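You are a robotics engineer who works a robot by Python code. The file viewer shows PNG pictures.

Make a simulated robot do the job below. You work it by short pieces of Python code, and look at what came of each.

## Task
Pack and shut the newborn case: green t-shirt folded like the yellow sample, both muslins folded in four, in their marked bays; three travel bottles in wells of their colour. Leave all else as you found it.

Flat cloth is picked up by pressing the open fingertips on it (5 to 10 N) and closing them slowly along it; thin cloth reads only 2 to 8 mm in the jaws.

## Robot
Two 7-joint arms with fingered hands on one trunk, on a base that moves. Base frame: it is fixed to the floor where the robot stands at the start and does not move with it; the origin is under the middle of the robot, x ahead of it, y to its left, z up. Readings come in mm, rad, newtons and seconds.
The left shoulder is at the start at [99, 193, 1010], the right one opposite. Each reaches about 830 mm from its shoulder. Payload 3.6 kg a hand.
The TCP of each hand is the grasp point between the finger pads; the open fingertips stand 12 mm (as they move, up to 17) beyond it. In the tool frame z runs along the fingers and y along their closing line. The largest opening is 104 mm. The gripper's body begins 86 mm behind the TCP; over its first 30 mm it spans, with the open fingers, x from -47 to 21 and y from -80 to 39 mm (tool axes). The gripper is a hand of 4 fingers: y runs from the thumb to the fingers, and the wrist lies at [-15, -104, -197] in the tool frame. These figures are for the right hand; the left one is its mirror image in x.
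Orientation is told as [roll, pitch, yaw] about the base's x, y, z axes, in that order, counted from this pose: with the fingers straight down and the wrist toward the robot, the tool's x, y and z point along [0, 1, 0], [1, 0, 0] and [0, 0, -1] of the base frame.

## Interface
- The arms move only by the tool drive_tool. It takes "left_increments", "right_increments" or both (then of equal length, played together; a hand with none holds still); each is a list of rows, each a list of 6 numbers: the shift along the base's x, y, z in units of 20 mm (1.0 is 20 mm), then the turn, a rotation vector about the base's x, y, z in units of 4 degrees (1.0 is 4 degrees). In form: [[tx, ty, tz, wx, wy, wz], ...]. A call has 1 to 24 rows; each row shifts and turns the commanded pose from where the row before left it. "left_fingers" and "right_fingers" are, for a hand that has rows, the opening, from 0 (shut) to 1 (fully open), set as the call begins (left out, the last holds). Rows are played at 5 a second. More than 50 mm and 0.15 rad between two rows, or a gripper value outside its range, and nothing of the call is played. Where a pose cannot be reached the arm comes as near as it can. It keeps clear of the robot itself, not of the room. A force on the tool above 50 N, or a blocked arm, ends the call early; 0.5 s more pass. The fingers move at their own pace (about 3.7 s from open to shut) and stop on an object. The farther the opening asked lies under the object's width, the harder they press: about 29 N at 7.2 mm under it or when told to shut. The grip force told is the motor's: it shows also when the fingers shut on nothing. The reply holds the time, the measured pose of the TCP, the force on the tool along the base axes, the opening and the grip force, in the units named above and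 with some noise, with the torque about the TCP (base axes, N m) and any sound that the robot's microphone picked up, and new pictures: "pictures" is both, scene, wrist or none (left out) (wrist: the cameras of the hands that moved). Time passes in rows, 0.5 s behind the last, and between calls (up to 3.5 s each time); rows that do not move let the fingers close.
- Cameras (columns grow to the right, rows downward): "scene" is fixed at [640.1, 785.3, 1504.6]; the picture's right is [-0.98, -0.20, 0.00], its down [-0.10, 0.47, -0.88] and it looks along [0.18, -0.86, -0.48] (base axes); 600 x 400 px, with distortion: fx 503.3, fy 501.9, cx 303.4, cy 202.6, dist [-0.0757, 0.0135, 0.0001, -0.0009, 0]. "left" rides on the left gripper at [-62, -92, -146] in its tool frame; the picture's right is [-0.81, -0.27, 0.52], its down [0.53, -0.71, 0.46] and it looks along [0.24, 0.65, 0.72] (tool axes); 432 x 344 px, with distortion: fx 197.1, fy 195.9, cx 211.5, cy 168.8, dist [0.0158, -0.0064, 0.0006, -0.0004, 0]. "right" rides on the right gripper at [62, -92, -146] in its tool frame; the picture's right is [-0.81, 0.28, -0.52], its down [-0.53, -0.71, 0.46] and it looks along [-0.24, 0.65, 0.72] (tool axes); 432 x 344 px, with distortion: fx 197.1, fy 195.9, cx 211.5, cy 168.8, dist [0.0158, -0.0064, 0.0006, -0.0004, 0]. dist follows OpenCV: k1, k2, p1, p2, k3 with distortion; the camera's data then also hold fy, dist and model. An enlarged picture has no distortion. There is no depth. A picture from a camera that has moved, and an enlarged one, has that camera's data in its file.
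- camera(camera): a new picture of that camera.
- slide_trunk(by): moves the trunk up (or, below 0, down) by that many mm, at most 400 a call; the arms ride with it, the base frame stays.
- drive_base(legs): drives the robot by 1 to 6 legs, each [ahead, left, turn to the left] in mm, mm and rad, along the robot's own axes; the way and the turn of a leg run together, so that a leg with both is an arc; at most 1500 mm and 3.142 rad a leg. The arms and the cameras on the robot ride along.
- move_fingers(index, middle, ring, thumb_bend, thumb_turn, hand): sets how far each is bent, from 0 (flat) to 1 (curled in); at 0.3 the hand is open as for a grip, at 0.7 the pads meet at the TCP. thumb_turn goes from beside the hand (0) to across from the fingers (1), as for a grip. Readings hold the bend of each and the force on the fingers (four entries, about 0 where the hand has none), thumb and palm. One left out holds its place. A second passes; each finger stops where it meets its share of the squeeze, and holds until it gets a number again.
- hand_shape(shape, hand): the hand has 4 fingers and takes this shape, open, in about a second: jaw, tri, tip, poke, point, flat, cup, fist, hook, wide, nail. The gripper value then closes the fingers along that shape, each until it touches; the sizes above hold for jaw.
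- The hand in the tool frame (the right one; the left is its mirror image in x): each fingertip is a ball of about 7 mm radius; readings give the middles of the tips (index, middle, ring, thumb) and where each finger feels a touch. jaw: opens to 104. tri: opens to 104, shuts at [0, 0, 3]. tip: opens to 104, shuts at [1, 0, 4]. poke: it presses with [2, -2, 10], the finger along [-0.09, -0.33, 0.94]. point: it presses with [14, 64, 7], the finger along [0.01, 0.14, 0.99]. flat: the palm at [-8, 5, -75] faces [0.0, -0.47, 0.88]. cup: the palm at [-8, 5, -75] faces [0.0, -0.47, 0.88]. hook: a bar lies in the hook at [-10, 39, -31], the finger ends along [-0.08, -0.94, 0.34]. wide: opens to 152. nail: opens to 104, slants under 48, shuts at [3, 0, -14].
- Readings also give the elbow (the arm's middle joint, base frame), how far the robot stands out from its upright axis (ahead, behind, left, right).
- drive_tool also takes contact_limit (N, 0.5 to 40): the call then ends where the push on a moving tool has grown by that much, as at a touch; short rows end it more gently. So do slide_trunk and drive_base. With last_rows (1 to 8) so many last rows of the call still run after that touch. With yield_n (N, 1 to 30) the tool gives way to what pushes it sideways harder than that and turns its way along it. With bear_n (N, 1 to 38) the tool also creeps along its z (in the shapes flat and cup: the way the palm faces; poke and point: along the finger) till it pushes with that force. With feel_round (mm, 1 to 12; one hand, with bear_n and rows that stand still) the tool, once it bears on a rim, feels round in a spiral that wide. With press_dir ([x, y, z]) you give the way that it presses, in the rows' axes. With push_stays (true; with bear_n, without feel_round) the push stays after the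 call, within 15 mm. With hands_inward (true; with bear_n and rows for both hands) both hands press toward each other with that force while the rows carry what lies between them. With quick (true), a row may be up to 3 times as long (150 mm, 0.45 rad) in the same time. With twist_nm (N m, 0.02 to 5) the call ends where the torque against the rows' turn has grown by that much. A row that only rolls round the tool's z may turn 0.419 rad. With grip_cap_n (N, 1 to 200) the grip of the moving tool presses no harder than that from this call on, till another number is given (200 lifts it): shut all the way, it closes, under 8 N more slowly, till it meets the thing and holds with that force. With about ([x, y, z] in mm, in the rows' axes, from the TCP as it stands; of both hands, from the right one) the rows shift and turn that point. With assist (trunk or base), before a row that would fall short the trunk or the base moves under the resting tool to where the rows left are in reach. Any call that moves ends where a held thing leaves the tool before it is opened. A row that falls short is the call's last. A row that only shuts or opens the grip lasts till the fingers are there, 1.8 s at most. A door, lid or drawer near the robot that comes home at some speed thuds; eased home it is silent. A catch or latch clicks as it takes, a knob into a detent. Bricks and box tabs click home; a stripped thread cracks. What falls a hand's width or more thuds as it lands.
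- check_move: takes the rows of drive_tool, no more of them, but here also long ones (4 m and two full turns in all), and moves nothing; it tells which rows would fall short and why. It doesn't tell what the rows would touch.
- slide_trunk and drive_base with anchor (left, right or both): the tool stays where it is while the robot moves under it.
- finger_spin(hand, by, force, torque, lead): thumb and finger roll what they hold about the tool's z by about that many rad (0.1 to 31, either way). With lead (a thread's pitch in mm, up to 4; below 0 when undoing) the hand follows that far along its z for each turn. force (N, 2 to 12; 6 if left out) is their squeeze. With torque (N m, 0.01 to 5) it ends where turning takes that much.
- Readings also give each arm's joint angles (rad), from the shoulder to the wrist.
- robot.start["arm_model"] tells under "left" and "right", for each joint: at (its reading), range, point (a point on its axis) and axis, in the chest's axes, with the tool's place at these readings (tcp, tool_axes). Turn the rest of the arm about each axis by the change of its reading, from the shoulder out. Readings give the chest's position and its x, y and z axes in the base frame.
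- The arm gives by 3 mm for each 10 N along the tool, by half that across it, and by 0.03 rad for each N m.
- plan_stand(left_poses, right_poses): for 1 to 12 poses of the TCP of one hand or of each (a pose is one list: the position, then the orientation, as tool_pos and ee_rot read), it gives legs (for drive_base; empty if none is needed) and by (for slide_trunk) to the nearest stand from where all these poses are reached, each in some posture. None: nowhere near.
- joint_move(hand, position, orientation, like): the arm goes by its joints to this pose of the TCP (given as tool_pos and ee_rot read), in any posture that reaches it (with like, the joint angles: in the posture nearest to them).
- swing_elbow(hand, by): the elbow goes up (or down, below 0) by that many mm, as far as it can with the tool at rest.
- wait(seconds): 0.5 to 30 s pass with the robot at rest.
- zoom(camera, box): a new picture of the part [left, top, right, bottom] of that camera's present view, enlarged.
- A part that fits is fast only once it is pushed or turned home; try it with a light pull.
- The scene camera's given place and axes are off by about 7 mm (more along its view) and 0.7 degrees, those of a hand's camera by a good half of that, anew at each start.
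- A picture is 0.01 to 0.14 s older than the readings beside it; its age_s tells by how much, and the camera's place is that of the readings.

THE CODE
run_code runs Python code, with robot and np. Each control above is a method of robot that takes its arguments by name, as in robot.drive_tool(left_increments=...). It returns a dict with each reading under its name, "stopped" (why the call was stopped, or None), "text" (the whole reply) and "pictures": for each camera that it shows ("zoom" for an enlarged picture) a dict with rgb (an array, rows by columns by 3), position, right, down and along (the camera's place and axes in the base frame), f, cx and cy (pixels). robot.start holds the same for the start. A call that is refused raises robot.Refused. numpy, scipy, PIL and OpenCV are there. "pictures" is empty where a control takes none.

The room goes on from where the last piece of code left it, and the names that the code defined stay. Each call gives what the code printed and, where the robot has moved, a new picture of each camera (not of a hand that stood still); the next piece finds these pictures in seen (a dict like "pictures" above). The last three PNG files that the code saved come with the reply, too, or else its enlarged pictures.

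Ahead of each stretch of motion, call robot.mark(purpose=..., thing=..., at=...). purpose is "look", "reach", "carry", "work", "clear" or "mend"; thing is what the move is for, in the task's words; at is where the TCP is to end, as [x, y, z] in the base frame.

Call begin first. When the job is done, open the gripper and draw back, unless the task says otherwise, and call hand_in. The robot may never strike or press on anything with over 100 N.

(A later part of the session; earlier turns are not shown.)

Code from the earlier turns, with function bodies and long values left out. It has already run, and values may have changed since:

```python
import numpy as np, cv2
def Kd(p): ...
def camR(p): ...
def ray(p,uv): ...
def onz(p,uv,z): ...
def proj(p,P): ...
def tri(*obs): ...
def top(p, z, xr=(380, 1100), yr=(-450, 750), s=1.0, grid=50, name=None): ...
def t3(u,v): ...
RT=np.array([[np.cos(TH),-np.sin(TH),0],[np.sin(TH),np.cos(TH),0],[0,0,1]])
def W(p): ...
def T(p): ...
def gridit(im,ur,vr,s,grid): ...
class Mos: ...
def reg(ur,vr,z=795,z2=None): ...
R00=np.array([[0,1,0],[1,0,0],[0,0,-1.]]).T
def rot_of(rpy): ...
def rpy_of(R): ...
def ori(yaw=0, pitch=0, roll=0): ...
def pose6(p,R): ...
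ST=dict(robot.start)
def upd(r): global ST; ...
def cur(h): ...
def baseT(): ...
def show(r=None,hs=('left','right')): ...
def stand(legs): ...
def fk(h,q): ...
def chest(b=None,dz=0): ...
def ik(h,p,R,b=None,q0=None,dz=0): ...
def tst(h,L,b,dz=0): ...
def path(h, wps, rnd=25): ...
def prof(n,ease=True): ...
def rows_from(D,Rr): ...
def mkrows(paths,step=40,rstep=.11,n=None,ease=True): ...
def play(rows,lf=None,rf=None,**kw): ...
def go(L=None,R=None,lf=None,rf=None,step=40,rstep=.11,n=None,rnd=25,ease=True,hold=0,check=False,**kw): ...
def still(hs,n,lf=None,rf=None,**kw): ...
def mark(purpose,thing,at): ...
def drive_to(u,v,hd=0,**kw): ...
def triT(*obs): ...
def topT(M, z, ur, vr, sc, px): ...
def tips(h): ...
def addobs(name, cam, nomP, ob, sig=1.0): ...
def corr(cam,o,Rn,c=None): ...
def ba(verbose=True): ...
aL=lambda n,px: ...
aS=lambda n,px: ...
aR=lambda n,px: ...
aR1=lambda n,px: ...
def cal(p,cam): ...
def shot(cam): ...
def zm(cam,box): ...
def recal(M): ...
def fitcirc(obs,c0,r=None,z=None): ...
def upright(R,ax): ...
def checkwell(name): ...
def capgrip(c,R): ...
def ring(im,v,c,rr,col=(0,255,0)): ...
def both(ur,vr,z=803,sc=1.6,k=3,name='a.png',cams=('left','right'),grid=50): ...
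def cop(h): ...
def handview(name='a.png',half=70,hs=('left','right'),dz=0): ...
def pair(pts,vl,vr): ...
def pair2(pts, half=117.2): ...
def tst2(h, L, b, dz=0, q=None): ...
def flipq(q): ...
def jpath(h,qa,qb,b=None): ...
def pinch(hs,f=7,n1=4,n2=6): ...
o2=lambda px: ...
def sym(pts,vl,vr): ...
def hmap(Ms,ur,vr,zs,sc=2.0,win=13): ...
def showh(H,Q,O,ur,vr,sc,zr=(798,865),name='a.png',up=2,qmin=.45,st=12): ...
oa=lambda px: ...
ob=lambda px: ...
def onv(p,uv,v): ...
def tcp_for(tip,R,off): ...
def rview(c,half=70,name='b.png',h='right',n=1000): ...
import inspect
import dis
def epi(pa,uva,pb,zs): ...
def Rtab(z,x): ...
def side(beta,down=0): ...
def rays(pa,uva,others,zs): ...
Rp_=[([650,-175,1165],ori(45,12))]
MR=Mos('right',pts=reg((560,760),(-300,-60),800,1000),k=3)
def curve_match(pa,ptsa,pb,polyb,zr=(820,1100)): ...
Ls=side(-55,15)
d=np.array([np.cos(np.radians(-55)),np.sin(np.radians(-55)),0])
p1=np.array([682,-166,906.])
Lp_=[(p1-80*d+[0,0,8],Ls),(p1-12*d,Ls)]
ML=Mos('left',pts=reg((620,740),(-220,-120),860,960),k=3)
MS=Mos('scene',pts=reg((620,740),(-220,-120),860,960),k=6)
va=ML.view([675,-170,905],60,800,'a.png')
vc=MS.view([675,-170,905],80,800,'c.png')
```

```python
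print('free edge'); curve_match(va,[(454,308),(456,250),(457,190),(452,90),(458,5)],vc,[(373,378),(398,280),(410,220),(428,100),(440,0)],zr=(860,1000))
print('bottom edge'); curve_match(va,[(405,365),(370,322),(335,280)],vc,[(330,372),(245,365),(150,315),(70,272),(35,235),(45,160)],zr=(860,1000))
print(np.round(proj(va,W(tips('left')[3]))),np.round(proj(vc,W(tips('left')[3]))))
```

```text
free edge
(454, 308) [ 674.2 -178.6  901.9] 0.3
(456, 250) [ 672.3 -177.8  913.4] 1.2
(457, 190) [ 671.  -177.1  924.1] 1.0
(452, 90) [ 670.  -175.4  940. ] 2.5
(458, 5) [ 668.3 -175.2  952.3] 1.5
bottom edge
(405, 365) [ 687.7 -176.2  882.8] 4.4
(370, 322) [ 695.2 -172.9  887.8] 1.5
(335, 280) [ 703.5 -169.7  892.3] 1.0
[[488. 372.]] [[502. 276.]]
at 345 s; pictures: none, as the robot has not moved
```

```python
r=go(L=[([680,-173,906],Ls),([697,-179,906],Ls)],step=8,rnd=8)
print(tips('left'))
ML=Mos('left',pts=reg((620,740),(-220,-120),860,960),k=3)
MS=Mos('scene',pts=reg((620,740),(-220,-120),860,960),k=6)
va=ML.view([690,-180,905],60,800,'a.png')
vc=MS.view([690,-180,905],80,800,'c.png')
```

```text
left p [ 697.3 -179.1  906.4] yaw/pitch/roll [ 34.9  -0.  -74.8] F [-0.4 -0.2 -0.4] open 40.3 grip 0.0 ff [0.0, 0.1, 0.0, 0.0, 0.1, 0.0] elb [373. 175. 893.]
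t 346.1 base [ 7.900e+00 -1.332e+02 -1.000e-01]
  > left joints allow a turn about the tool's z of: [1.047, -2.443]
[[ 722.45611126 -168.50357361  911.16202492]
 [ 719.65318279 -165.01233841  895.07026092]
 [ 716.32324201 -157.97083269  880.88580846]
 [ 675.81106387 -197.24608185  904.96543109]]
at 347 s; pictures: scene, left, a.png, c.png
```

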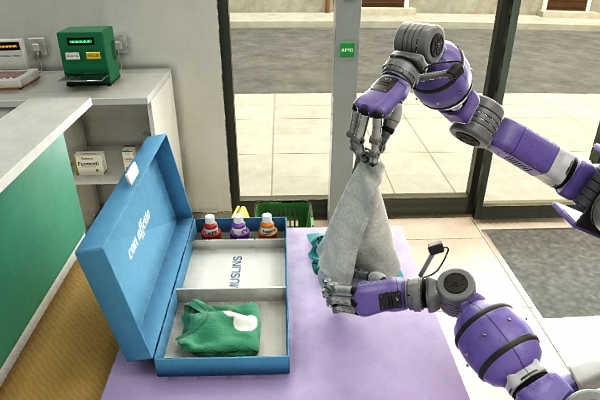

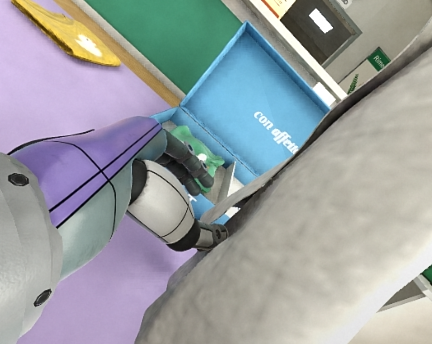

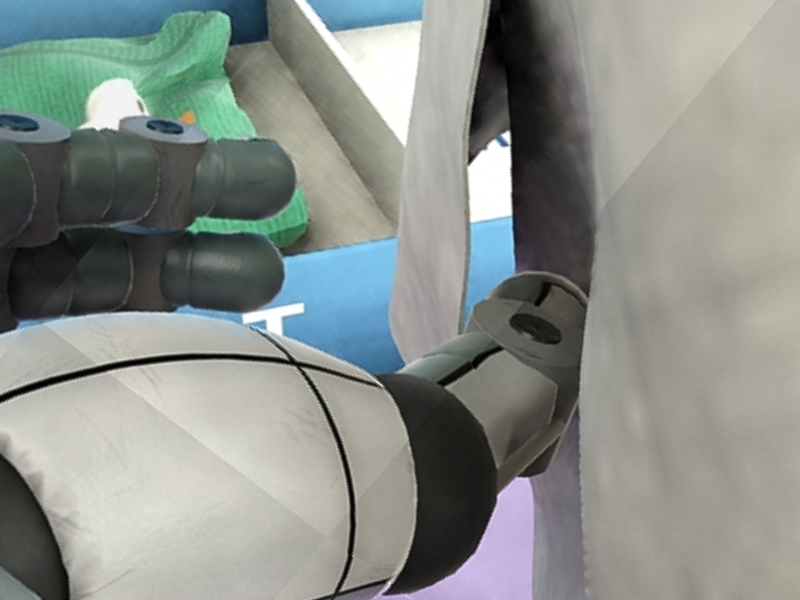

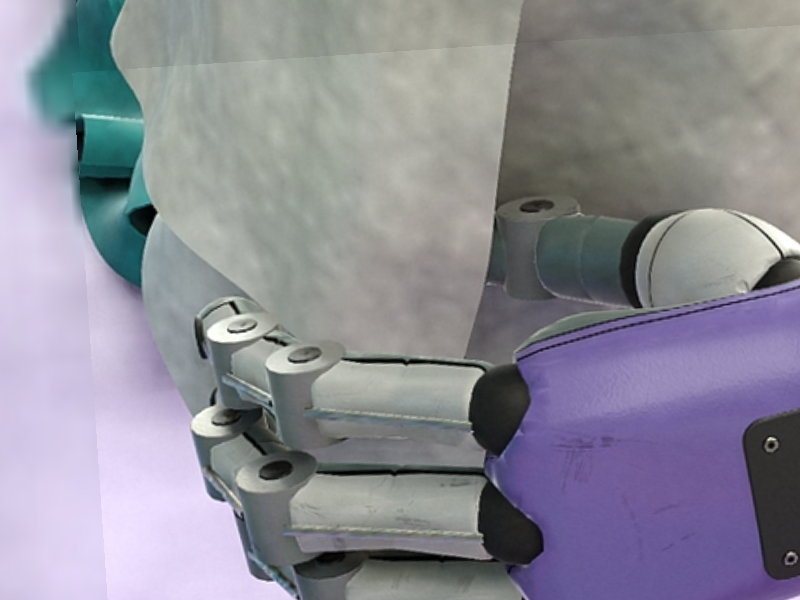

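```python
print(cur('left')[0],cur('right')[0])
mark('reach','white muslin',[696,-180,908])
r=go(L=[([696,-180,908],Ls)],n=1,hold=4,lf=0)
ML=Mos('left',pts=reg((620,740),(-220,-120),860,960),k=3)
MS=Mos('scene',pts=reg((620,740),(-220,-120),860,960),k=6)
va=ML.view([690,-180,905],60,800,'a.png')
vc=MS.view([690,-180,905],80,800,'c.png')
```

```text
[ 697.27332632 -179.07430971  906.4       ] [ 650.14309917 -174.90397537 1164.2       ]
left p [ 696.2 -179.6  907.5] yaw/pitch/roll [ 35.   -0.  -75.5] F [-0.3 -0.1  0. ] open 3.4 grip 0.0 ff [0.0, 0.0, 0.0, 0.0, 0.0, 0.0] elb [373. 175. 891.]
t 348.2 base [ 7.900e+00 -1.332e+02 -1.000e-01]
  > left joints allow a turn about the tool's z of: [1.047, -2.443]
at 350 s; pictures: scene, left, a.png, c.png
```

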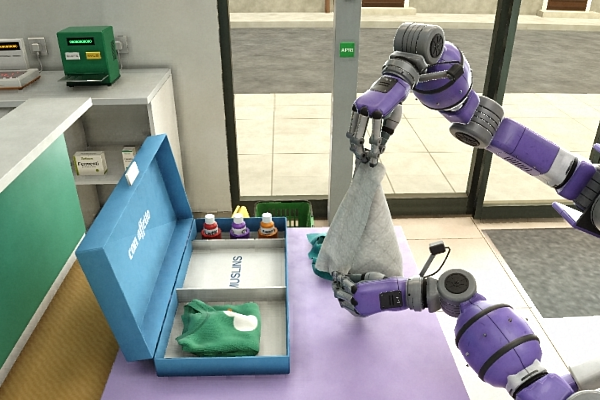

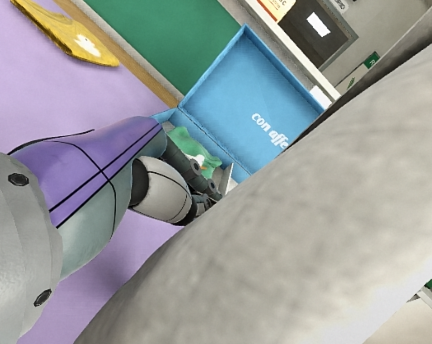

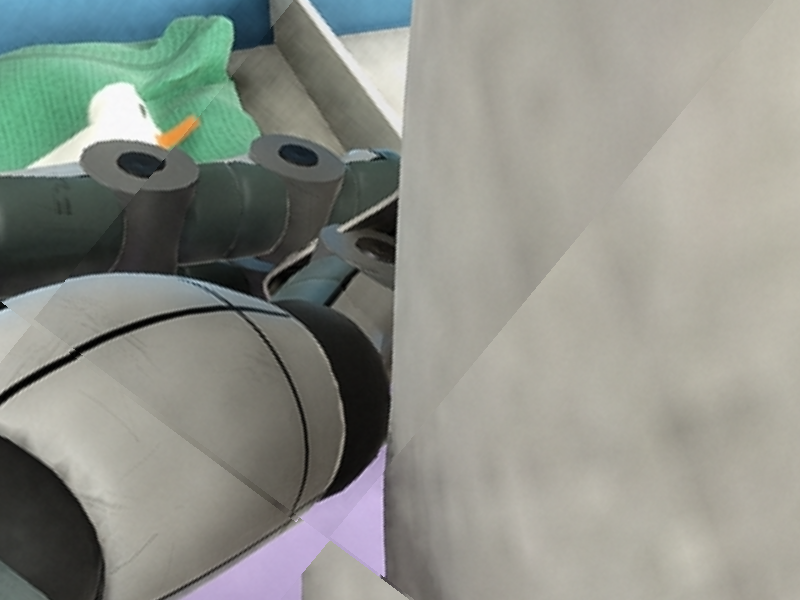

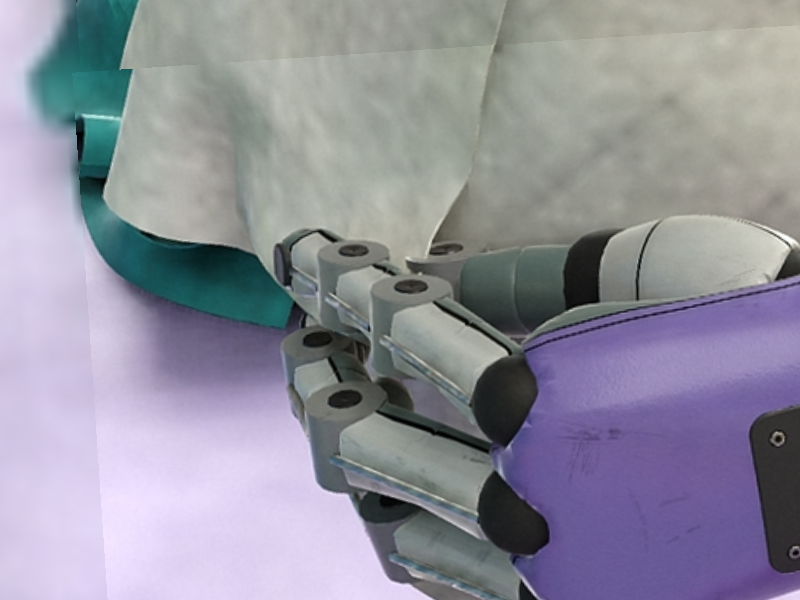

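```python
from scipy.spatial.transform import Rotation as Rot, Slerp
def slerp(Ra,Rb,t): return Slerp([0,1],Rot.from_matrix([Ra,Rb]))([t]).as_matrix()[0]
Lf=ori(-12,0)
Lp_=[([672,-90,936],slerp(Ls,Lf,0.25)),([620,-16,1007],slerp(Ls,Lf,0.6)),([540,14,1105],slerp(Ls,Lf,0.92)),([462,15,1110],Lf)]
Rp_=[([635,-195,1160],ori(44,11)),([600,-220,1150],ori(42,8)),([540,-235,1130],ori(40,4)),([462,-235,1110],ori(38,0))]
go(L=Lp_,R=Rp_,step=22,rnd=30,check=True)
```

```text
21 rows: every row is in reach
left fingertips at the last pose, as now bent (base frame): [[449.0, 121.0, 1105.0], [446.0, 139.0, 1106.0], [443.0, 155.0, 1111.0], [444.0, 129.0, 1110.0]]
right fingertips at the last pose, as now bent (base frame): [[502.0, -107.0, 1105.0], [516.0, -120.0, 1106.0], [527.0, -131.0, 1109.0], [503.0, -119.0, 1108.0]]
at 351 s; pictures: scene
```

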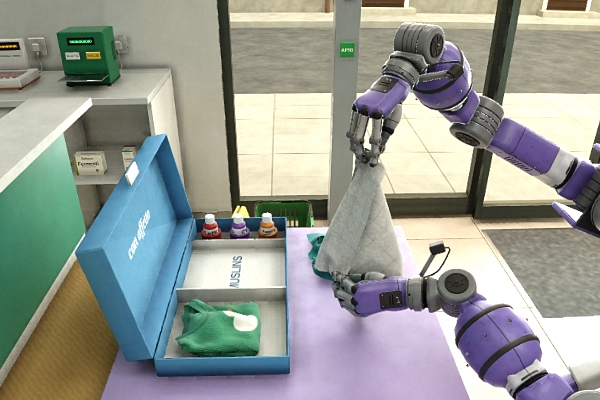

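```python
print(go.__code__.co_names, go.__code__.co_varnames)
print(ST.keys() if isinstance(ST,dict) else type(ST))
def mkrows(h,poses):
    p0,R0=cur(h); p0=W(p0); rows=[]
    for p,R in poses:
        p=W(np.array(p,float)); R=R0 if R is None else R
        w=Rot.from_matrix(R@R0.T).as_rotvec()
        rows.append(list((p-p0)/20)+list(np.degrees(w)/4)); p0,R0=p,R
    return [[float(x) for x in r] for r in rows]
def play(L=None,R=None,lf=None,rf=None,check=False,**kw):
    a={}
    if L: a['left_increments']=mkrows('left',L)
    if R: a['right_increments']=mkrows('right',R)
    if check:
        for k,v in a.items():
            v=np.array(v); print(k,len(v),'max step',round(np.linalg.norm(v[:,:3],axis=1).max()*20,1),'max rot',round(np.radians(np.linalg.norm(v[:,3:],axis=1).max()*4),3))
        r=robot.check_move(**a); print(r['text'].split('\n')[0]); return r
    if lf is not None: a['left_fingers']=lf/104
    if rf is not None: a['right_fingers']=rf/104
    r=robot.drive_tool(**a,**kw); upd(r); show(r); return r
from scipy.interpolate import PchipInterpolator
def sstep(n,a=0.25):
    t=np.linspace(0,1,201); v=np.minimum(1,np.minimum(t/a,(1-t)/a))*0.85+0.15; s=np.r_[0,np.cumsum((v[1:]+v[:-1])/2)]; s/=s[-1]
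    return np.interp(np.arange(1,n+1)/n,t,s)
def spl(keys,s):
    K=np.array(keys,float); return PchipInterpolator(K[:,0],K[:,1:])(s)
s=sstep(22)
pR0=cur('right')[0]; pL0=cur('left')[0]; RR0=cur('right')[1]; RL0=cur('left')[1]
PR=spl([[0,*pR0],[.3,632,-200,1160],[.55,592,-222,1148],[.8,525,-233,1128],[1,462,-235,1110]],s)
d0=pL0-pR0
DD=spl([[0,*(d0/np.linalg.norm(d0))],[.3,.15,.48,-.86],[.55,.08,.83,-.55],[.8,0.01,.985,-.15],[1,0,1,0]],s); DD/=np.linalg.norm(DD,axis=1)[:,None]
dist=np.interp(s,[0,.2,1],[np.linalg.norm(d0),250,250])
PL=PR+DD*dist[:,None]
Lp_=[(p,slerp(RL0,Lf,t)) for p,t in zip(PL,s)]; Rp_=[(p,slerp(RR0,ori(38,0),t)) for p,t in zip(PR,s)]
play(Lp_,Rp_,check=True);
```

```text
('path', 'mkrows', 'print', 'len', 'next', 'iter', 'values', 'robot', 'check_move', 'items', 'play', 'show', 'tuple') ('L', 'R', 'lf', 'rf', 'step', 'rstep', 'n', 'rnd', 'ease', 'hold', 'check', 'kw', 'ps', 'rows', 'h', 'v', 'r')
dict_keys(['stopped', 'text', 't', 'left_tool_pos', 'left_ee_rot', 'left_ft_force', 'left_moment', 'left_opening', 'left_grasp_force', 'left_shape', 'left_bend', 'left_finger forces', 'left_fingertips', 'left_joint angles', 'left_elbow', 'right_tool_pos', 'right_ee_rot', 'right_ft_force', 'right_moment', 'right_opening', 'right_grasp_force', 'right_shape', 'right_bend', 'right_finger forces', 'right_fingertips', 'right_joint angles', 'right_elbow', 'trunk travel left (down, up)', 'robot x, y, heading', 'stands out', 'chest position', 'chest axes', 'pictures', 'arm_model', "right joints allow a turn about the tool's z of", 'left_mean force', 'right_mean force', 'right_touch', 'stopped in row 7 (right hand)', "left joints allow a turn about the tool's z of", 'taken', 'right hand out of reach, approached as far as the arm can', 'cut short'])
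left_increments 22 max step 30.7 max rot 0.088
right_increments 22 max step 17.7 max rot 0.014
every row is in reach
at 351 s; pictures: scene
```

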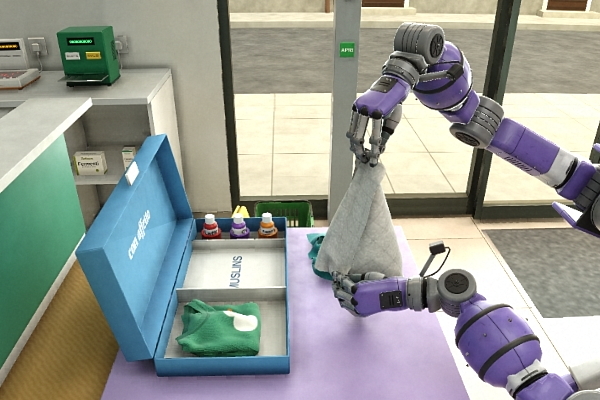

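```python
import types
for n_,f in list(globals().items()):
    if isinstance(f,types.FunctionType) and f.__module__==go.__module__:
        names=set(f.__code__.co_names)
        for c in f.__code__.co_consts:
            if isinstance(c,types.CodeType): names|=set(c.co_names)
        u=names&{'mkrows','play','slerp','side','spl','sstep','Rtab','rays','Rot','Slerp','s','d','m','r','v','H','Q','O','f','b'}
        if u: print(n_,u)
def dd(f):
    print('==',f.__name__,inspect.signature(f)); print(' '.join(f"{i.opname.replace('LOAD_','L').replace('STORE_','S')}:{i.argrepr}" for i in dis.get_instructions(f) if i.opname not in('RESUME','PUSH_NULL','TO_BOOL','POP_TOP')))
dd(go); dd(still); dd(pinch); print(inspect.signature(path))
```

```text
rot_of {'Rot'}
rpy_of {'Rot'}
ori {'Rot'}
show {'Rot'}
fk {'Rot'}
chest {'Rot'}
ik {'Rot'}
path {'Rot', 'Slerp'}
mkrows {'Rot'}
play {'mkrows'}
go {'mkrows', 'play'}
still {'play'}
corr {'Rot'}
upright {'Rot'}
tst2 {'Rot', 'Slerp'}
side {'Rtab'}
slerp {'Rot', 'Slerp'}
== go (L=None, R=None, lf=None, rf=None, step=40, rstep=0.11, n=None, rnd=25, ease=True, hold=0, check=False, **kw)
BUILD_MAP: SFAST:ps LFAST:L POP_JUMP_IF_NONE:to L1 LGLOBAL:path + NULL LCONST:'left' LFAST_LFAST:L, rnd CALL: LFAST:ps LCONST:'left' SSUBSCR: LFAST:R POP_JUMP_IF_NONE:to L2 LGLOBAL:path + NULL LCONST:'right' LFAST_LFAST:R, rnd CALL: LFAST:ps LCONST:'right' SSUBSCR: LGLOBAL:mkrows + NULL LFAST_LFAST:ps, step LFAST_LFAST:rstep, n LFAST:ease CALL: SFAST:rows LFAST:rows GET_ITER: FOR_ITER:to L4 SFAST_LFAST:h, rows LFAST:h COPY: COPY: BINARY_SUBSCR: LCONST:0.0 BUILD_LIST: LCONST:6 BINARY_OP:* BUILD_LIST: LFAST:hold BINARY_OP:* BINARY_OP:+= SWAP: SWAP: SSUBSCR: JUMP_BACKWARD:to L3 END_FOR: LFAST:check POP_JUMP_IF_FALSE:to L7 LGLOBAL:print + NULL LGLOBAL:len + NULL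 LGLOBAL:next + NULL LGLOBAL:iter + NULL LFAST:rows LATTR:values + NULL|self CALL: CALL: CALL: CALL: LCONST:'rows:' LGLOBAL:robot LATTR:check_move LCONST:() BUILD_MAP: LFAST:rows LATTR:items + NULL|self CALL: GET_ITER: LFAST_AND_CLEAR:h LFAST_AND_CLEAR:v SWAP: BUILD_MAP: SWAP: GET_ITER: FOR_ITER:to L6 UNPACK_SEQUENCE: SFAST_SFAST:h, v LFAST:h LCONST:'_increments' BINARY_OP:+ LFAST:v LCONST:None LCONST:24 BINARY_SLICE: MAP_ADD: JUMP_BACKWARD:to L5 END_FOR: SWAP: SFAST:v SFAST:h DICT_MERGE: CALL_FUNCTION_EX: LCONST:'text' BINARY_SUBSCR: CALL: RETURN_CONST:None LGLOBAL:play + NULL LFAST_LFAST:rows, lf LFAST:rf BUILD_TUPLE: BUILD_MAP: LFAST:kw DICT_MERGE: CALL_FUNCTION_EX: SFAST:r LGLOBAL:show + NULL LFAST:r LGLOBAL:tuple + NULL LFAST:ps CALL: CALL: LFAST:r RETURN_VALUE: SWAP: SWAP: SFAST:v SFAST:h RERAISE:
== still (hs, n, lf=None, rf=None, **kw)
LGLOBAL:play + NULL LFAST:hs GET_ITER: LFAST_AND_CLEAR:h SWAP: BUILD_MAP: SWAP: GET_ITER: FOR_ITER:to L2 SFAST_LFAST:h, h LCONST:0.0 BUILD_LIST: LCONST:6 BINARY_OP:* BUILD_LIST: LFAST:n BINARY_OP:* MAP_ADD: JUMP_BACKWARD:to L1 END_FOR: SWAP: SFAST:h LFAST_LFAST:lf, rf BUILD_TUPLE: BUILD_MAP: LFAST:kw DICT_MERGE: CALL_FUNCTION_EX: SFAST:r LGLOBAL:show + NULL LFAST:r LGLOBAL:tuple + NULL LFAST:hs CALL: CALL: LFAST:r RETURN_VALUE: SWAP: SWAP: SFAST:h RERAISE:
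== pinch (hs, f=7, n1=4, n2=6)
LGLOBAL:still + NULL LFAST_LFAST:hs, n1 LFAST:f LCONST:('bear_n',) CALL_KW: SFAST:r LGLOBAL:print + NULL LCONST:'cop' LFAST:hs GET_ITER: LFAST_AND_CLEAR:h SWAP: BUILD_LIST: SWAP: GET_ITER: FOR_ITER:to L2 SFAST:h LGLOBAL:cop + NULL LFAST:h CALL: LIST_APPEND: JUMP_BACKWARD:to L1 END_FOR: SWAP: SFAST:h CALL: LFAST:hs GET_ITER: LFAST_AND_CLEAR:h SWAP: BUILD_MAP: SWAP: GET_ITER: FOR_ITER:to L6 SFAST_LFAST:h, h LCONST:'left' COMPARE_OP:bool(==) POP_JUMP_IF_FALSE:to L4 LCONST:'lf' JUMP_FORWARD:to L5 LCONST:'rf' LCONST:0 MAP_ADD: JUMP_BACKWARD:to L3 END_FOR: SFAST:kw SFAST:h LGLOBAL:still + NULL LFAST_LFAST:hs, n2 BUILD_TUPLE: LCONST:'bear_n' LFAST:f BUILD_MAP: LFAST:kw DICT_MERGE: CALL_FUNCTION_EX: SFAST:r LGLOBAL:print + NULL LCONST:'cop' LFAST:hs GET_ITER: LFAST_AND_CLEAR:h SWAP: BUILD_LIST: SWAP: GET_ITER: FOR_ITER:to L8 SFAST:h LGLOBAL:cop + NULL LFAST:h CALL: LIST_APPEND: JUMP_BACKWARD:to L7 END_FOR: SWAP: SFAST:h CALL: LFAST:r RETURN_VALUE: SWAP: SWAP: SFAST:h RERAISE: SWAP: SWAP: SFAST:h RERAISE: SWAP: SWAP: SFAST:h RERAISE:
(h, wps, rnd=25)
at 351 s; pictures: none, as the robot has not moved
```

```python
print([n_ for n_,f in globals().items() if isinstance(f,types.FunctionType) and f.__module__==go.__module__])
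dd(path); dd(upd); dd(cur); dd(show)
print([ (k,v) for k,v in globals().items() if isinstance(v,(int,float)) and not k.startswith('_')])
```

```text
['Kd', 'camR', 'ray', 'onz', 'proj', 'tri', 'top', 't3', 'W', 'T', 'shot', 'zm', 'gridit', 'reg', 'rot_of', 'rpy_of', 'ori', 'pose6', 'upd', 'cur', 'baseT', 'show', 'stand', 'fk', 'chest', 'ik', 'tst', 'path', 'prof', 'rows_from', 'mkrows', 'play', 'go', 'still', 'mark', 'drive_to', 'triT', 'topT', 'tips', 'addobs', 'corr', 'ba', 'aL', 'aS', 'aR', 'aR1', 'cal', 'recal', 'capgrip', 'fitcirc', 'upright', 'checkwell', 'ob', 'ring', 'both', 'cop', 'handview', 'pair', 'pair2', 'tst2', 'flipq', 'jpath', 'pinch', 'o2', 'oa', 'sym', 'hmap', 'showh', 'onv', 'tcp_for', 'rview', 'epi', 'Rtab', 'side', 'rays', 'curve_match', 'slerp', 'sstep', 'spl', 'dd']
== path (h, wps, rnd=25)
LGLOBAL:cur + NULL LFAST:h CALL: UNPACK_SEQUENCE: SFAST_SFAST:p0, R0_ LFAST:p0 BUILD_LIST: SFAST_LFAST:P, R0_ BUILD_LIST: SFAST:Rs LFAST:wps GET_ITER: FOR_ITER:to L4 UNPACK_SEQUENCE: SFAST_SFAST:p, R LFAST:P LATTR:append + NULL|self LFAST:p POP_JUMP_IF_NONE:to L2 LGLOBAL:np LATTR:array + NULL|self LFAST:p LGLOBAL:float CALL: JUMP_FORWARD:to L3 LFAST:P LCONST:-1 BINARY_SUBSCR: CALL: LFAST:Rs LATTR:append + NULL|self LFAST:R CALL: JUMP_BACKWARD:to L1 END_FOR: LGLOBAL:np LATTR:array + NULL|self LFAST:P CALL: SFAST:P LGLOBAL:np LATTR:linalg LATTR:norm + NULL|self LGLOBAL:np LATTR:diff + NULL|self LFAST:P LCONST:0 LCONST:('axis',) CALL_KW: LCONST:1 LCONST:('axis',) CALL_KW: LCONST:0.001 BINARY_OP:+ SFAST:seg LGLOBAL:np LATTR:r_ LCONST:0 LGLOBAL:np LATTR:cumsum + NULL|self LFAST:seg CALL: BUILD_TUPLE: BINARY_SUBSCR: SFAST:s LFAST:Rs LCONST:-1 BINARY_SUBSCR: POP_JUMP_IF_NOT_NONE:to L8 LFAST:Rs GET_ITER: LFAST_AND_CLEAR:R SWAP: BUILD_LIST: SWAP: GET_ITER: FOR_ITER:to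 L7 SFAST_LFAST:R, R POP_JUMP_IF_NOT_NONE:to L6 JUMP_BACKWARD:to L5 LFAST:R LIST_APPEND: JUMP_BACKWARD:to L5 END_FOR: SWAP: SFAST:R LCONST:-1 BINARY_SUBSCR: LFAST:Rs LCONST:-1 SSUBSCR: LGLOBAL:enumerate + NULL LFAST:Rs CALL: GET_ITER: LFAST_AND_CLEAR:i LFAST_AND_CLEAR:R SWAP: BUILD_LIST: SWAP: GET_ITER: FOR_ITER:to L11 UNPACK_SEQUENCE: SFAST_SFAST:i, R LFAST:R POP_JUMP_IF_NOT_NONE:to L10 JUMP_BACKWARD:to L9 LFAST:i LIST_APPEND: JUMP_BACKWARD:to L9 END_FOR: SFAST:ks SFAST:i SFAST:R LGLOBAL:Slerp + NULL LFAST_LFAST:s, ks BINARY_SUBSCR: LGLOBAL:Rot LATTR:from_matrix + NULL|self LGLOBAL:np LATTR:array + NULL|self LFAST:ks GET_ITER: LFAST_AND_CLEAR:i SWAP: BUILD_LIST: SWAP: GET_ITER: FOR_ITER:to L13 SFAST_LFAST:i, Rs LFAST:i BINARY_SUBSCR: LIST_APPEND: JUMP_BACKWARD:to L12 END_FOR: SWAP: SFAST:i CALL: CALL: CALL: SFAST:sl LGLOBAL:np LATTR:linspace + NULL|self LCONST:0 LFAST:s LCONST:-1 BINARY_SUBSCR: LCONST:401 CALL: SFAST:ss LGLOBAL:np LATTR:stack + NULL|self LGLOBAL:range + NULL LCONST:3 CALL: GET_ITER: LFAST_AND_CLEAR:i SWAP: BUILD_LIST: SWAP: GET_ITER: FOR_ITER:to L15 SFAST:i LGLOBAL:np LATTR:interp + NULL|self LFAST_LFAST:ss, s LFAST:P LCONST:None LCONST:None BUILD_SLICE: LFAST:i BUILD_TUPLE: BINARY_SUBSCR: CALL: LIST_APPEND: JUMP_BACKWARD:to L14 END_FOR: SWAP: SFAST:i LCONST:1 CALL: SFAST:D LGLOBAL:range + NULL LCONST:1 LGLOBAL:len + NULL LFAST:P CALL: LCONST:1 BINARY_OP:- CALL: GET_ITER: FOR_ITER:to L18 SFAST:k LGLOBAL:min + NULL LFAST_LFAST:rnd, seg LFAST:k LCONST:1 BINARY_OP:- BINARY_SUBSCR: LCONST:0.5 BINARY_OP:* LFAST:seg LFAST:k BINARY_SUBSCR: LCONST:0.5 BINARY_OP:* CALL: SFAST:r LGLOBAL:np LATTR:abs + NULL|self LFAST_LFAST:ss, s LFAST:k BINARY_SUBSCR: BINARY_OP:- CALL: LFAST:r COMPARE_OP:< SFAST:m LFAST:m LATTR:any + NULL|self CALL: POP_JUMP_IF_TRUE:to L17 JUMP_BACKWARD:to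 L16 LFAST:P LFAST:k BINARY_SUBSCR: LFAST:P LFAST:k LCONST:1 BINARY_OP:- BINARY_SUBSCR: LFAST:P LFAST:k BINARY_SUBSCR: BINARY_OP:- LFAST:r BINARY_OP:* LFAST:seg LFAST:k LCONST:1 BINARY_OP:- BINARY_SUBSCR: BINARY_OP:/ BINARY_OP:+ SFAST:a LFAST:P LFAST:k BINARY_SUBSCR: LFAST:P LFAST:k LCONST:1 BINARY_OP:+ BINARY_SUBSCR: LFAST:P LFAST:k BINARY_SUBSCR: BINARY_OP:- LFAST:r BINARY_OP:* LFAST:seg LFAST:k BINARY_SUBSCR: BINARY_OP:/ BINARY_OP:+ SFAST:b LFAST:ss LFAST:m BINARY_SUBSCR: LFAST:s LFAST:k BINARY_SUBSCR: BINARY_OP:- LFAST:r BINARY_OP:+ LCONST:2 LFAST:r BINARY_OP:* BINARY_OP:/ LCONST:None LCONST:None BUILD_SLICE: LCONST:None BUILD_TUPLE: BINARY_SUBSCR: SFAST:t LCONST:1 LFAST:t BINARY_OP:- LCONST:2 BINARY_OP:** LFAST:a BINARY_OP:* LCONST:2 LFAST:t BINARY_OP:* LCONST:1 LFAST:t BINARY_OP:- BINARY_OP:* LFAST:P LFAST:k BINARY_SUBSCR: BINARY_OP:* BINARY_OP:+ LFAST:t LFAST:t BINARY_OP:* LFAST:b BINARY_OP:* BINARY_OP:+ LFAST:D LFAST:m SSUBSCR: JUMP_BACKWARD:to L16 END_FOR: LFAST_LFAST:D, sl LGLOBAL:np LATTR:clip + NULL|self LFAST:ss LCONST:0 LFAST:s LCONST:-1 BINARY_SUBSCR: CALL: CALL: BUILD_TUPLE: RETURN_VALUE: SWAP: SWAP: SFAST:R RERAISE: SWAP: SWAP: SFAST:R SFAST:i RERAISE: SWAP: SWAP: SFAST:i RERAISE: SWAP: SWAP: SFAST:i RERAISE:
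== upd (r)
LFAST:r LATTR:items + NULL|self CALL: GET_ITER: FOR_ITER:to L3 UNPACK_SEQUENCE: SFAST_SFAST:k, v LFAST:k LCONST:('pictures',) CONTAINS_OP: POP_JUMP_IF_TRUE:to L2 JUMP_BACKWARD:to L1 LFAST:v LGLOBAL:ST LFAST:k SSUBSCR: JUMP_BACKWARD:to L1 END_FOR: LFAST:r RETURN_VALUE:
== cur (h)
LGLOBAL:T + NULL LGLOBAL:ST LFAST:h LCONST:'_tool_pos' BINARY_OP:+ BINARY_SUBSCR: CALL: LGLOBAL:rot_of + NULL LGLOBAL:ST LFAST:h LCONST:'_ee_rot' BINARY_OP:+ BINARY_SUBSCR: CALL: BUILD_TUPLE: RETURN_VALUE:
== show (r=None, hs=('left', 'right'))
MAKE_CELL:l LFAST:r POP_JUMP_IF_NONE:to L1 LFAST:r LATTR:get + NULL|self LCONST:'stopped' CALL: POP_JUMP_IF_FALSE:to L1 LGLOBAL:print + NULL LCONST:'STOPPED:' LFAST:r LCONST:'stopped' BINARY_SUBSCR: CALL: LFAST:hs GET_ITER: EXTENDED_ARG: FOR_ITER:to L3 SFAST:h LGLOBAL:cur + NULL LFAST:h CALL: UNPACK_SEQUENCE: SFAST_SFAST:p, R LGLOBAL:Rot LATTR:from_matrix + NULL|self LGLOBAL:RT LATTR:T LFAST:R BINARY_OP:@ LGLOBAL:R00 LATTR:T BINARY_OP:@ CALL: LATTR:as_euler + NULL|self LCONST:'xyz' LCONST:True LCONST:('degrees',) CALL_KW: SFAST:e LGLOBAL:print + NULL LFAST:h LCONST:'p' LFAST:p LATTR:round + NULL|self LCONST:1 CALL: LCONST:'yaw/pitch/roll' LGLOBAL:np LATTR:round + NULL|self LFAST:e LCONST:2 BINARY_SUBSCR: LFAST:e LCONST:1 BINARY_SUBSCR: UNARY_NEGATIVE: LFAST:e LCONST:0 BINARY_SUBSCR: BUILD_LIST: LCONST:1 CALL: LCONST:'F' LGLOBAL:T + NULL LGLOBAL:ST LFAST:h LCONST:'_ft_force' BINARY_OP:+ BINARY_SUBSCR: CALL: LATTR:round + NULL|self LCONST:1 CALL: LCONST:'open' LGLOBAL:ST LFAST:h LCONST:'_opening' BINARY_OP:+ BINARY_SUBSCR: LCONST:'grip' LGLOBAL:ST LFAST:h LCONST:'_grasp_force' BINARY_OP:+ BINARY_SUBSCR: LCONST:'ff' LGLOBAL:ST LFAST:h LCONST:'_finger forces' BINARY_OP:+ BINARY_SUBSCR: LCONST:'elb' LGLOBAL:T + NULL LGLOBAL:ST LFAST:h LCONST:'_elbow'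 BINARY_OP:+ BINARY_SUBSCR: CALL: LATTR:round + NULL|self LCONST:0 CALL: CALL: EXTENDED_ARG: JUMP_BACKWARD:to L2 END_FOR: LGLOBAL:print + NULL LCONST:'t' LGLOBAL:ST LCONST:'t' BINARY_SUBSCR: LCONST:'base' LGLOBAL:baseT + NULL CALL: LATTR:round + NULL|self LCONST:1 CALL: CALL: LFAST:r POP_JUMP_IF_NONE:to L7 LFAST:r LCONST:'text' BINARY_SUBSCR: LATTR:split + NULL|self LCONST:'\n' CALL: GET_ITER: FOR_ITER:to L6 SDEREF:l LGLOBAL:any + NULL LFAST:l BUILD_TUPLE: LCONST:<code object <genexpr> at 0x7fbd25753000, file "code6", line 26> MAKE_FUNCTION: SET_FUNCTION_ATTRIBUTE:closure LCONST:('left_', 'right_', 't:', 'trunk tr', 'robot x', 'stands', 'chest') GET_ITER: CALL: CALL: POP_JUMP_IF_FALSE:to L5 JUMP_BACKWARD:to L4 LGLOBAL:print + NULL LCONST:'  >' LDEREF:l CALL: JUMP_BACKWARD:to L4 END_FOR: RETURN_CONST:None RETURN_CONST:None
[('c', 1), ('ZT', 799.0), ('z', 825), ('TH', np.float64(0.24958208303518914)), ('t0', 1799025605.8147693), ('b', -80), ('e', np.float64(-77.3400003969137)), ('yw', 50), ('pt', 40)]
at 351 s; pictures: none, as the robot has not moved
```

```python
def absrows(h,poses):
    p0,R0=cur(h); p0=W(p0); rows=[]
    for p,R in poses:
        p=W(np.array(p,float)); R=R0 if R is None else R
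        w=Rot.from_matrix(R@R0.T).as_rotvec()
        rows.append([float(x) for x in list((p-p0)/20)+list(np.degrees(w)/4)]); p0,R0=p,R
    return rows
def mkrows(ps,step=40,rstep=0.11,n=None,ease=True):
    if n is None:
        k=1.0
        for h,(D,Rs) in ps.items():
            k=max(k,np.linalg.norm(np.diff(D,axis=0),axis=1).sum()/step,(Rs[1:]*Rs[:-1].inv()).magnitude().sum()/rstep)
        n=int(np.ceil(k*(1.25 if ease and k>2 else 1)))
    while True:
        s_=sstep(n) if ease and n>2 else np.arange(1,n+1)/n
        idx=np.clip(np.round(s_*400).astype(int),0,400)
        rows={h:absrows(h,[(D[i],Rs[int(i)].as_matrix()) for i in idx]) for h,(D,Rs) in ps.items()}
        A=np.vstack(list(rows.values()))
        if np.linalg.norm(A[:,:3],axis=1).max()*20<48 and np.radians(np.linalg.norm(A[:,3:],axis=1).max()*4)<0.145: return rows
        n+=1
def play(rows,lf=None,rf=None,**kw):
    N=len(next(iter(rows.values())))
    for i in range(0,N,24):
        a={h+'_increments':v[i:i+24] for h,v in rows.items()}
        if i==0:
            if lf is not None: a['left_fingers']=float(min(1,lf/104))
            if rf is not None: a['right_fingers']=float(min(1,rf/104))
        r=robot.drive_tool(**a,**kw); upd(r)
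        if r['stopped']: break
    return r
def seq(L=None,R=None,lf=None,rf=None,check=False,**kw):
    rows={}
    if L: rows['left']=absrows('left',L)
    if R: rows['right']=absrows('right',R)
    if check:
        for k,v in rows.items():
            v=np.array(v); print(k,len(v),'max step',round(np.linalg.norm(v[:,:3],axis=1).max()*20,1),'max rot',round(np.radians(np.linalg.norm(v[:,3:],axis=1).max()*4),3))
        t=robot.check_move(**{h+'_increments':v[:24] for h,v in rows.items()})['text'].split('\n')[0]; print(t); return t.startswith('every row')
    r=play(rows,lf,rf,**kw); show(r,tuple(rows)); return r
go(L=[([672,-90,936],None)],check=True)
mark('work','white muslin',[462,15,1110])
if seq(Lp_,Rp_,check=True):
    r=seq(Lp_,Rp_)
    MS=Mos('scene',pts=reg((420,520),(-300,60),780,1130),k=3)
    vc=MS.view([465,-110,960],260,900,'c.png')
```

```text
4 rows: every row is in reach
left fingertips at the last pose, as now bent (base frame): [[682.0, 78.0, 943.0], [676.0, 79.0, 925.0], [668.0, 83.0, 910.0], [674.0, 78.0, 935.0]]
left 22 max step 30.7 max rot 0.088
right 22 max step 17.7 max rot 0.014
every row is in reach
left p [ 460.6   12.8 1110. ] yaw/pitch/roll [-12.3   0.3  -0.4] F [ 0.6 -9.2 -0.1] open 0.0 grip 29.0 ff [0.0, 0.0, 0.0, 0.0, 0.0, 0.0] elb [ 294.  280. 1142.]
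right p [ 461.6 -232.9 1110.8] yaw/pitch/roll [38.2  0.2  0.4] F [-0.4 10.2 -0.2] open 0.0 grip 29.3 ff [0.0, 0.0, 0.0, 0.1, 0.1, 0.0] elb [ 321. -525. 1125.]
t 355.8 base [ 7.900e+00 -1.332e+02 -1.000e-01]
  > left joints allow a turn about the tool's z of: [2.094, -0.524]
  > right joints allow a turn about the tool's z of: [1.047, -1.745]
at 356 s; pictures: scene, right, left, c.png
```

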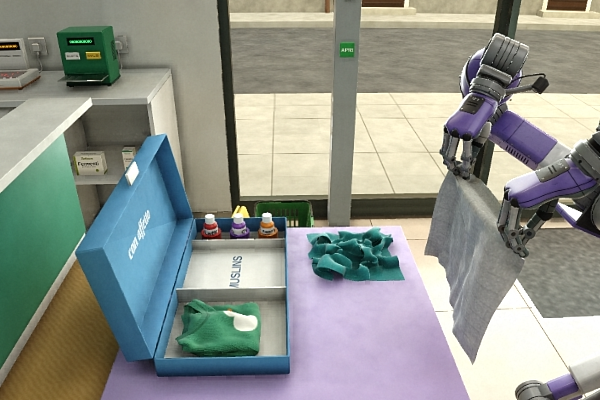

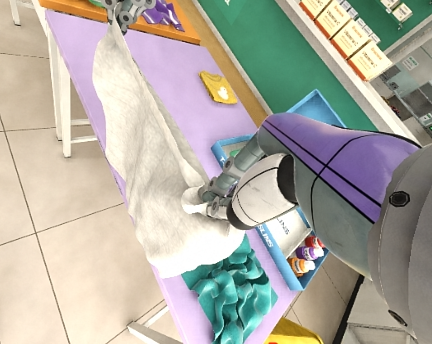

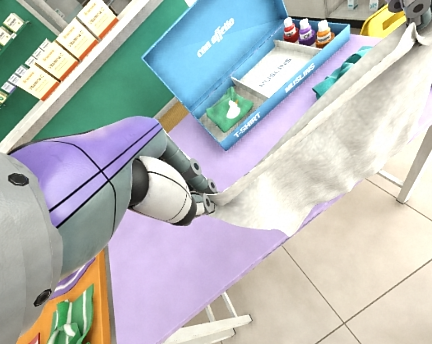

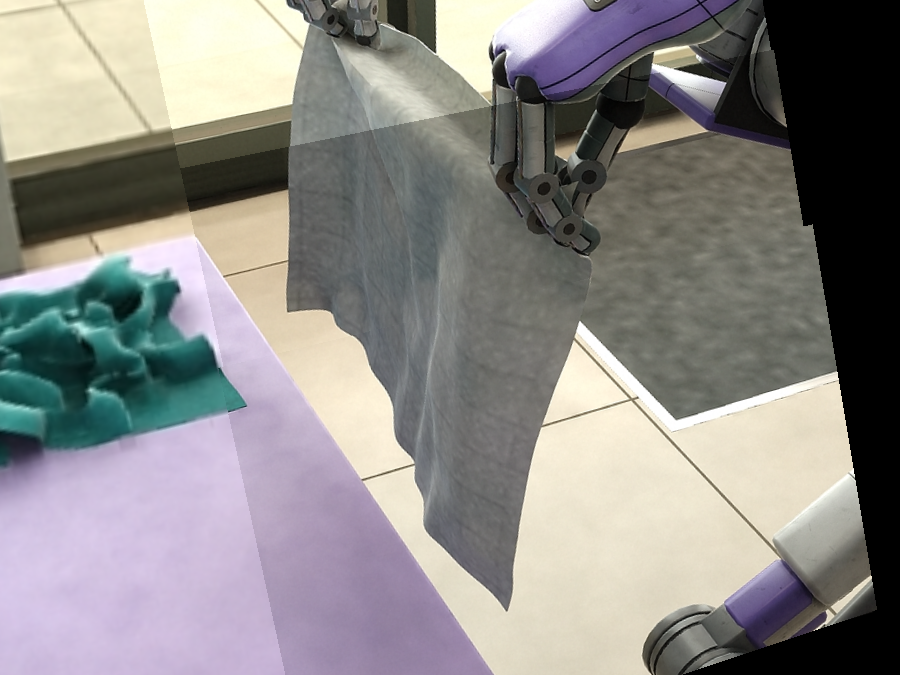

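```python
ML=Mos('left',pts=reg((400,540),(-300,70),790,1120),k=3)
MR=Mos('right',pts=reg((400,540),(-300,70),790,1120),k=3)
va=ML.view([465,-90,930],230,1000,'a.png')
vb=MR.view([465,-130,930],230,1000,'b.png')
for z in (810,820,830,840,850,860): print(z,T(onz(vc,(508,610),z)).round(0),proj(va,onz(vc,(508,610),z)).round(0),proj(vb,onz(vc,(508,610),z)).round(0),'|',T(onz(vc,(287,311),z)).round(0),proj(va,onz(vc,(287,311),z)).round(0),proj(vb,onz(vc,(287,311),z)).round(0))
```

```text
810 [464. -34. 810.] [[418. 492.]] [[389. 366.]] | [ 464. -393.  810.] [[895. 240.]] [[884. 814.]]
820 [469. -25. 820.] [[398. 488.]] [[383. 345.]] | [ 469. -379.  820.] [[880. 235.]] [[872. 784.]]
830 [474. -15. 830.] [[378. 484.]] [[377. 323.]] | [ 474. -364.  830.] [[865. 230.]] [[861. 753.]]
840 [479.  -6. 840.] [[356. 480.]] [[371. 301.]] | [ 479. -350.  840.] [[849. 225.]] [[850. 721.]]
850 [484.   3. 850.] [[334. 476.]] [[364. 278.]] | [ 485. -335.  850.] [[832. 220.]] [[838. 689.]]
860 [489.  12. 860.] [[310. 471.]] [[358. 255.]] | [ 490. -321.  860.] [[815. 214.]] [[826. 657.]]
at 357 s; pictures: a.png, b.png
```

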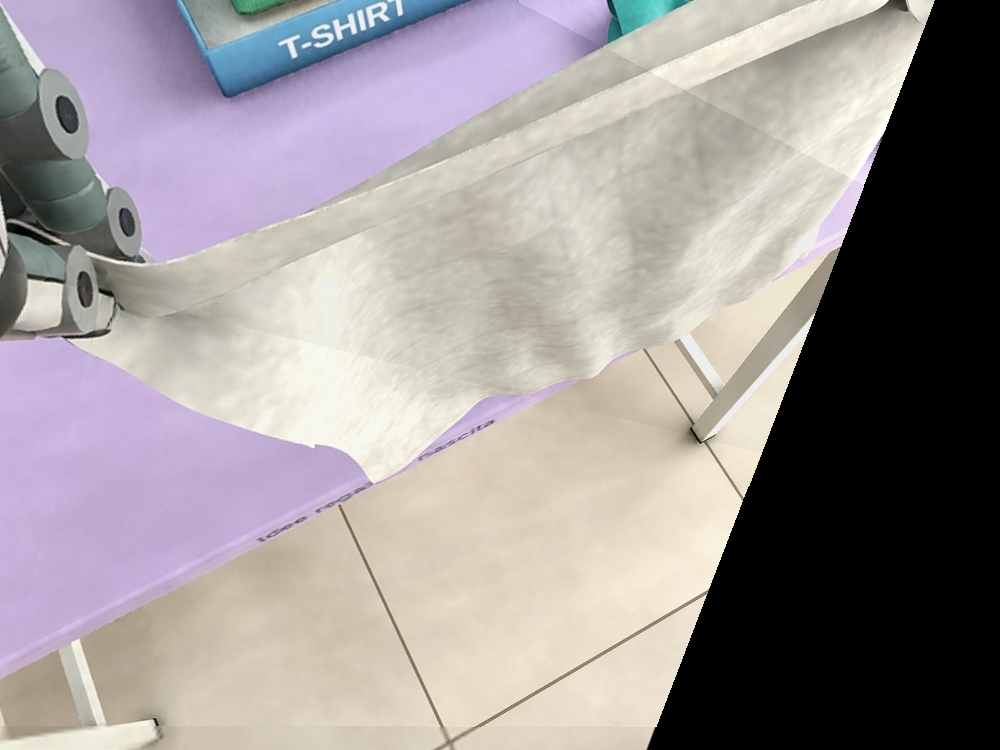

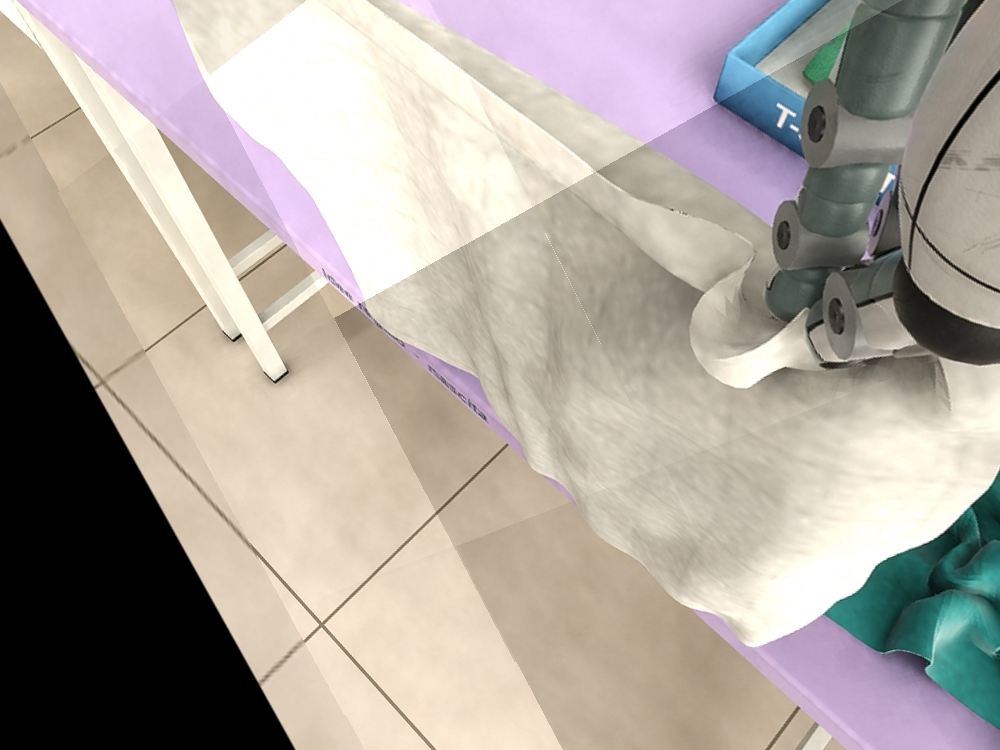

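```python
def twopath(keysL,keysR,n,a=0.2):
    s_=sstep(n,a); out=[]
    for h,keys in (('left',keysL),('right',keysR)):
        K=spl(keys,s_); out.append([(k[:3],ori(*k[3:])) for k in K])
    return out
def k0(h):
    p,R=cur(h); e=Rot.from_matrix(RT.T@R@R00.T).as_euler('xyz',degrees=True); return [0,*p,e[2],-e[1],e[0]]
print(k0('left'),k0('right'))
kL=[k0('left'),[.12,436,24,1075,-12,-9,0],[.30,432,35,1000,-12,-10,0],[.45,500,35,935,-12,-3,0],[.7,630,35,885,-12,0,0],[1,762,35,868,-12,3,0]]
kR=[k0('right'),[.12,428,-211,1058,36,-10,0],[.30,424,-199,974,35,-12,0],[.45,480,-199,917,35,-5,0],[.7,602,-198,880,35,0,0],[1,732,-198,866,35,3,0]]
Lp_,Rp_=twopath(kL,kR,24,0.12)
print([round(float(np.linalg.norm(a[0]-b[0]))) for a,b in zip(Lp_,Rp_)])
seq(Lp_,Rp_,check=True)
```

```text
[0, np.float64(460.6390475651347), np.float64(12.819822864827268), np.float64(1110.0), np.float64(-12.294647717042118), np.float64(0.2864788975654182), np.float64(-0.4010704565915758)] [0, np.float64(461.56935149305735), np.float64(-232.92415882058796), np.float64(1110.8), np.float64(38.1829340339834), np.float64(0.17188733853925348), np.float64(0.4010704565915798)]
[244, 241, 237, 236, 235, 235, 236, 236, 235, 235, 236, 235, 235, 235, 235, 235, 235, 235, 235, 235, 235, 235, 235, 235]
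left 24 max step 34.1 max rot 0.06
right 24 max step 28.4 max rot 0.067
every row is in reach
at 357 s; pictures: scene
```

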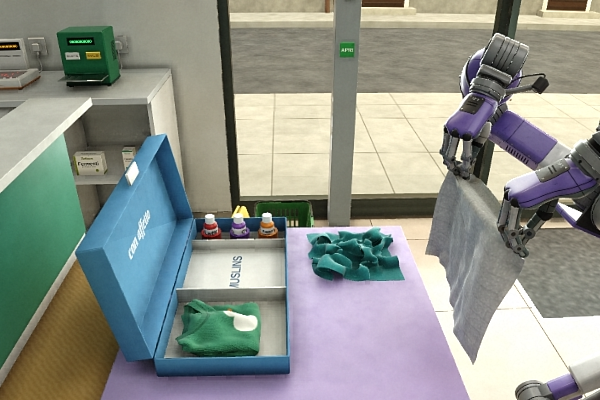

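```python
mark('work','white muslin',[762,35,868])
kL=[k0('left'),[.45,436,24,1075,-12,-9,0],[1,432,35,1000,-12,-10,0]]
kR=[k0('right'),[.45,428,-211,1058,36,-10,0],[1,424,-199,974,35,-12,0]]
r=seq(*twopath(kL,kR,8))
p=shot('scene')
kL=[k0('left'),[.25,500,35,935,-12,-3,0],[.6,630,35,885,-12,0,0],[1,762,35,868,-12,3,0]]
kR=[k0('right'),[.25,480,-199,917,35,-5,0],[.6,602,-198,880,35,0,0],[1,732,-198,866,35,3,0]]
if not r['stopped']:
    r=seq(*twopath(kL,kR,18,0.15))
both((460,820),(-320,100),z=801,sc=1.6,k=3,name='a.png')
MS=Mos('scene',pts=reg((460,820),(-300,20),800,880),k=3)
vc=MS.view([640,-100,810],220,900,'c.png')
```

```text
left p [431.9  36.5 999.7] yaw/pitch/roll [-12.  -10.1   0.5] F [ 0.1 -4.  -0.6] open 0.0 grip 29.0 ff [0.0, 0.0, 0.1, 0.0, 0.1, 0.0] elb [ 280.  312. 1093.]
right p [ 423.4 -200.4  974.6] yaw/pitch/roll [ 35.  -11.8   0. ] F [-0.3  4.8 -0.2] open 0.0 grip 29.0 ff [0.0, 0.1, 0.0, 0.1, 0.1, 0.0] elb [ 343. -518. 1090.]
t 358.7 base [ 7.900e+00 -1.332e+02 -1.000e-01]
  > left joints allow a turn about the tool's z of: [2.618, -1.047]
  > right joints allow a turn about the tool's z of: [1.745, -2.793]
left p [763.3  35.5 868.1] yaw/pitch/roll [-12.    3.   -0.1] F [-0.2 -0.7  0. ] open 0.0 grip 28.4 ff [0.1, 0.0, 0.0, 0.0, 0.0, 0.0] elb [ 393.  192. 1020.]
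right p [ 732.5 -198.2  864.4] yaw/pitch/roll [34.9  2.5 -0.2] F [-0.1  1.4  0.1] open 0.0 grip 29.4 ff [0.0, 0.0, 0.0, 0.0, 0.1, 0.0] elb [ 405. -424. 1012.]
t 363.0 base [ 7.900e+00 -1.332e+02 -1.000e-01]
  > left joints allow a turn about the tool's z of: [0.698, -1.222]
  > right joints allow a turn about the tool's z of: [1.745, -0.524]
at 363 s; pictures: scene, right, left, a.png, c.png
```

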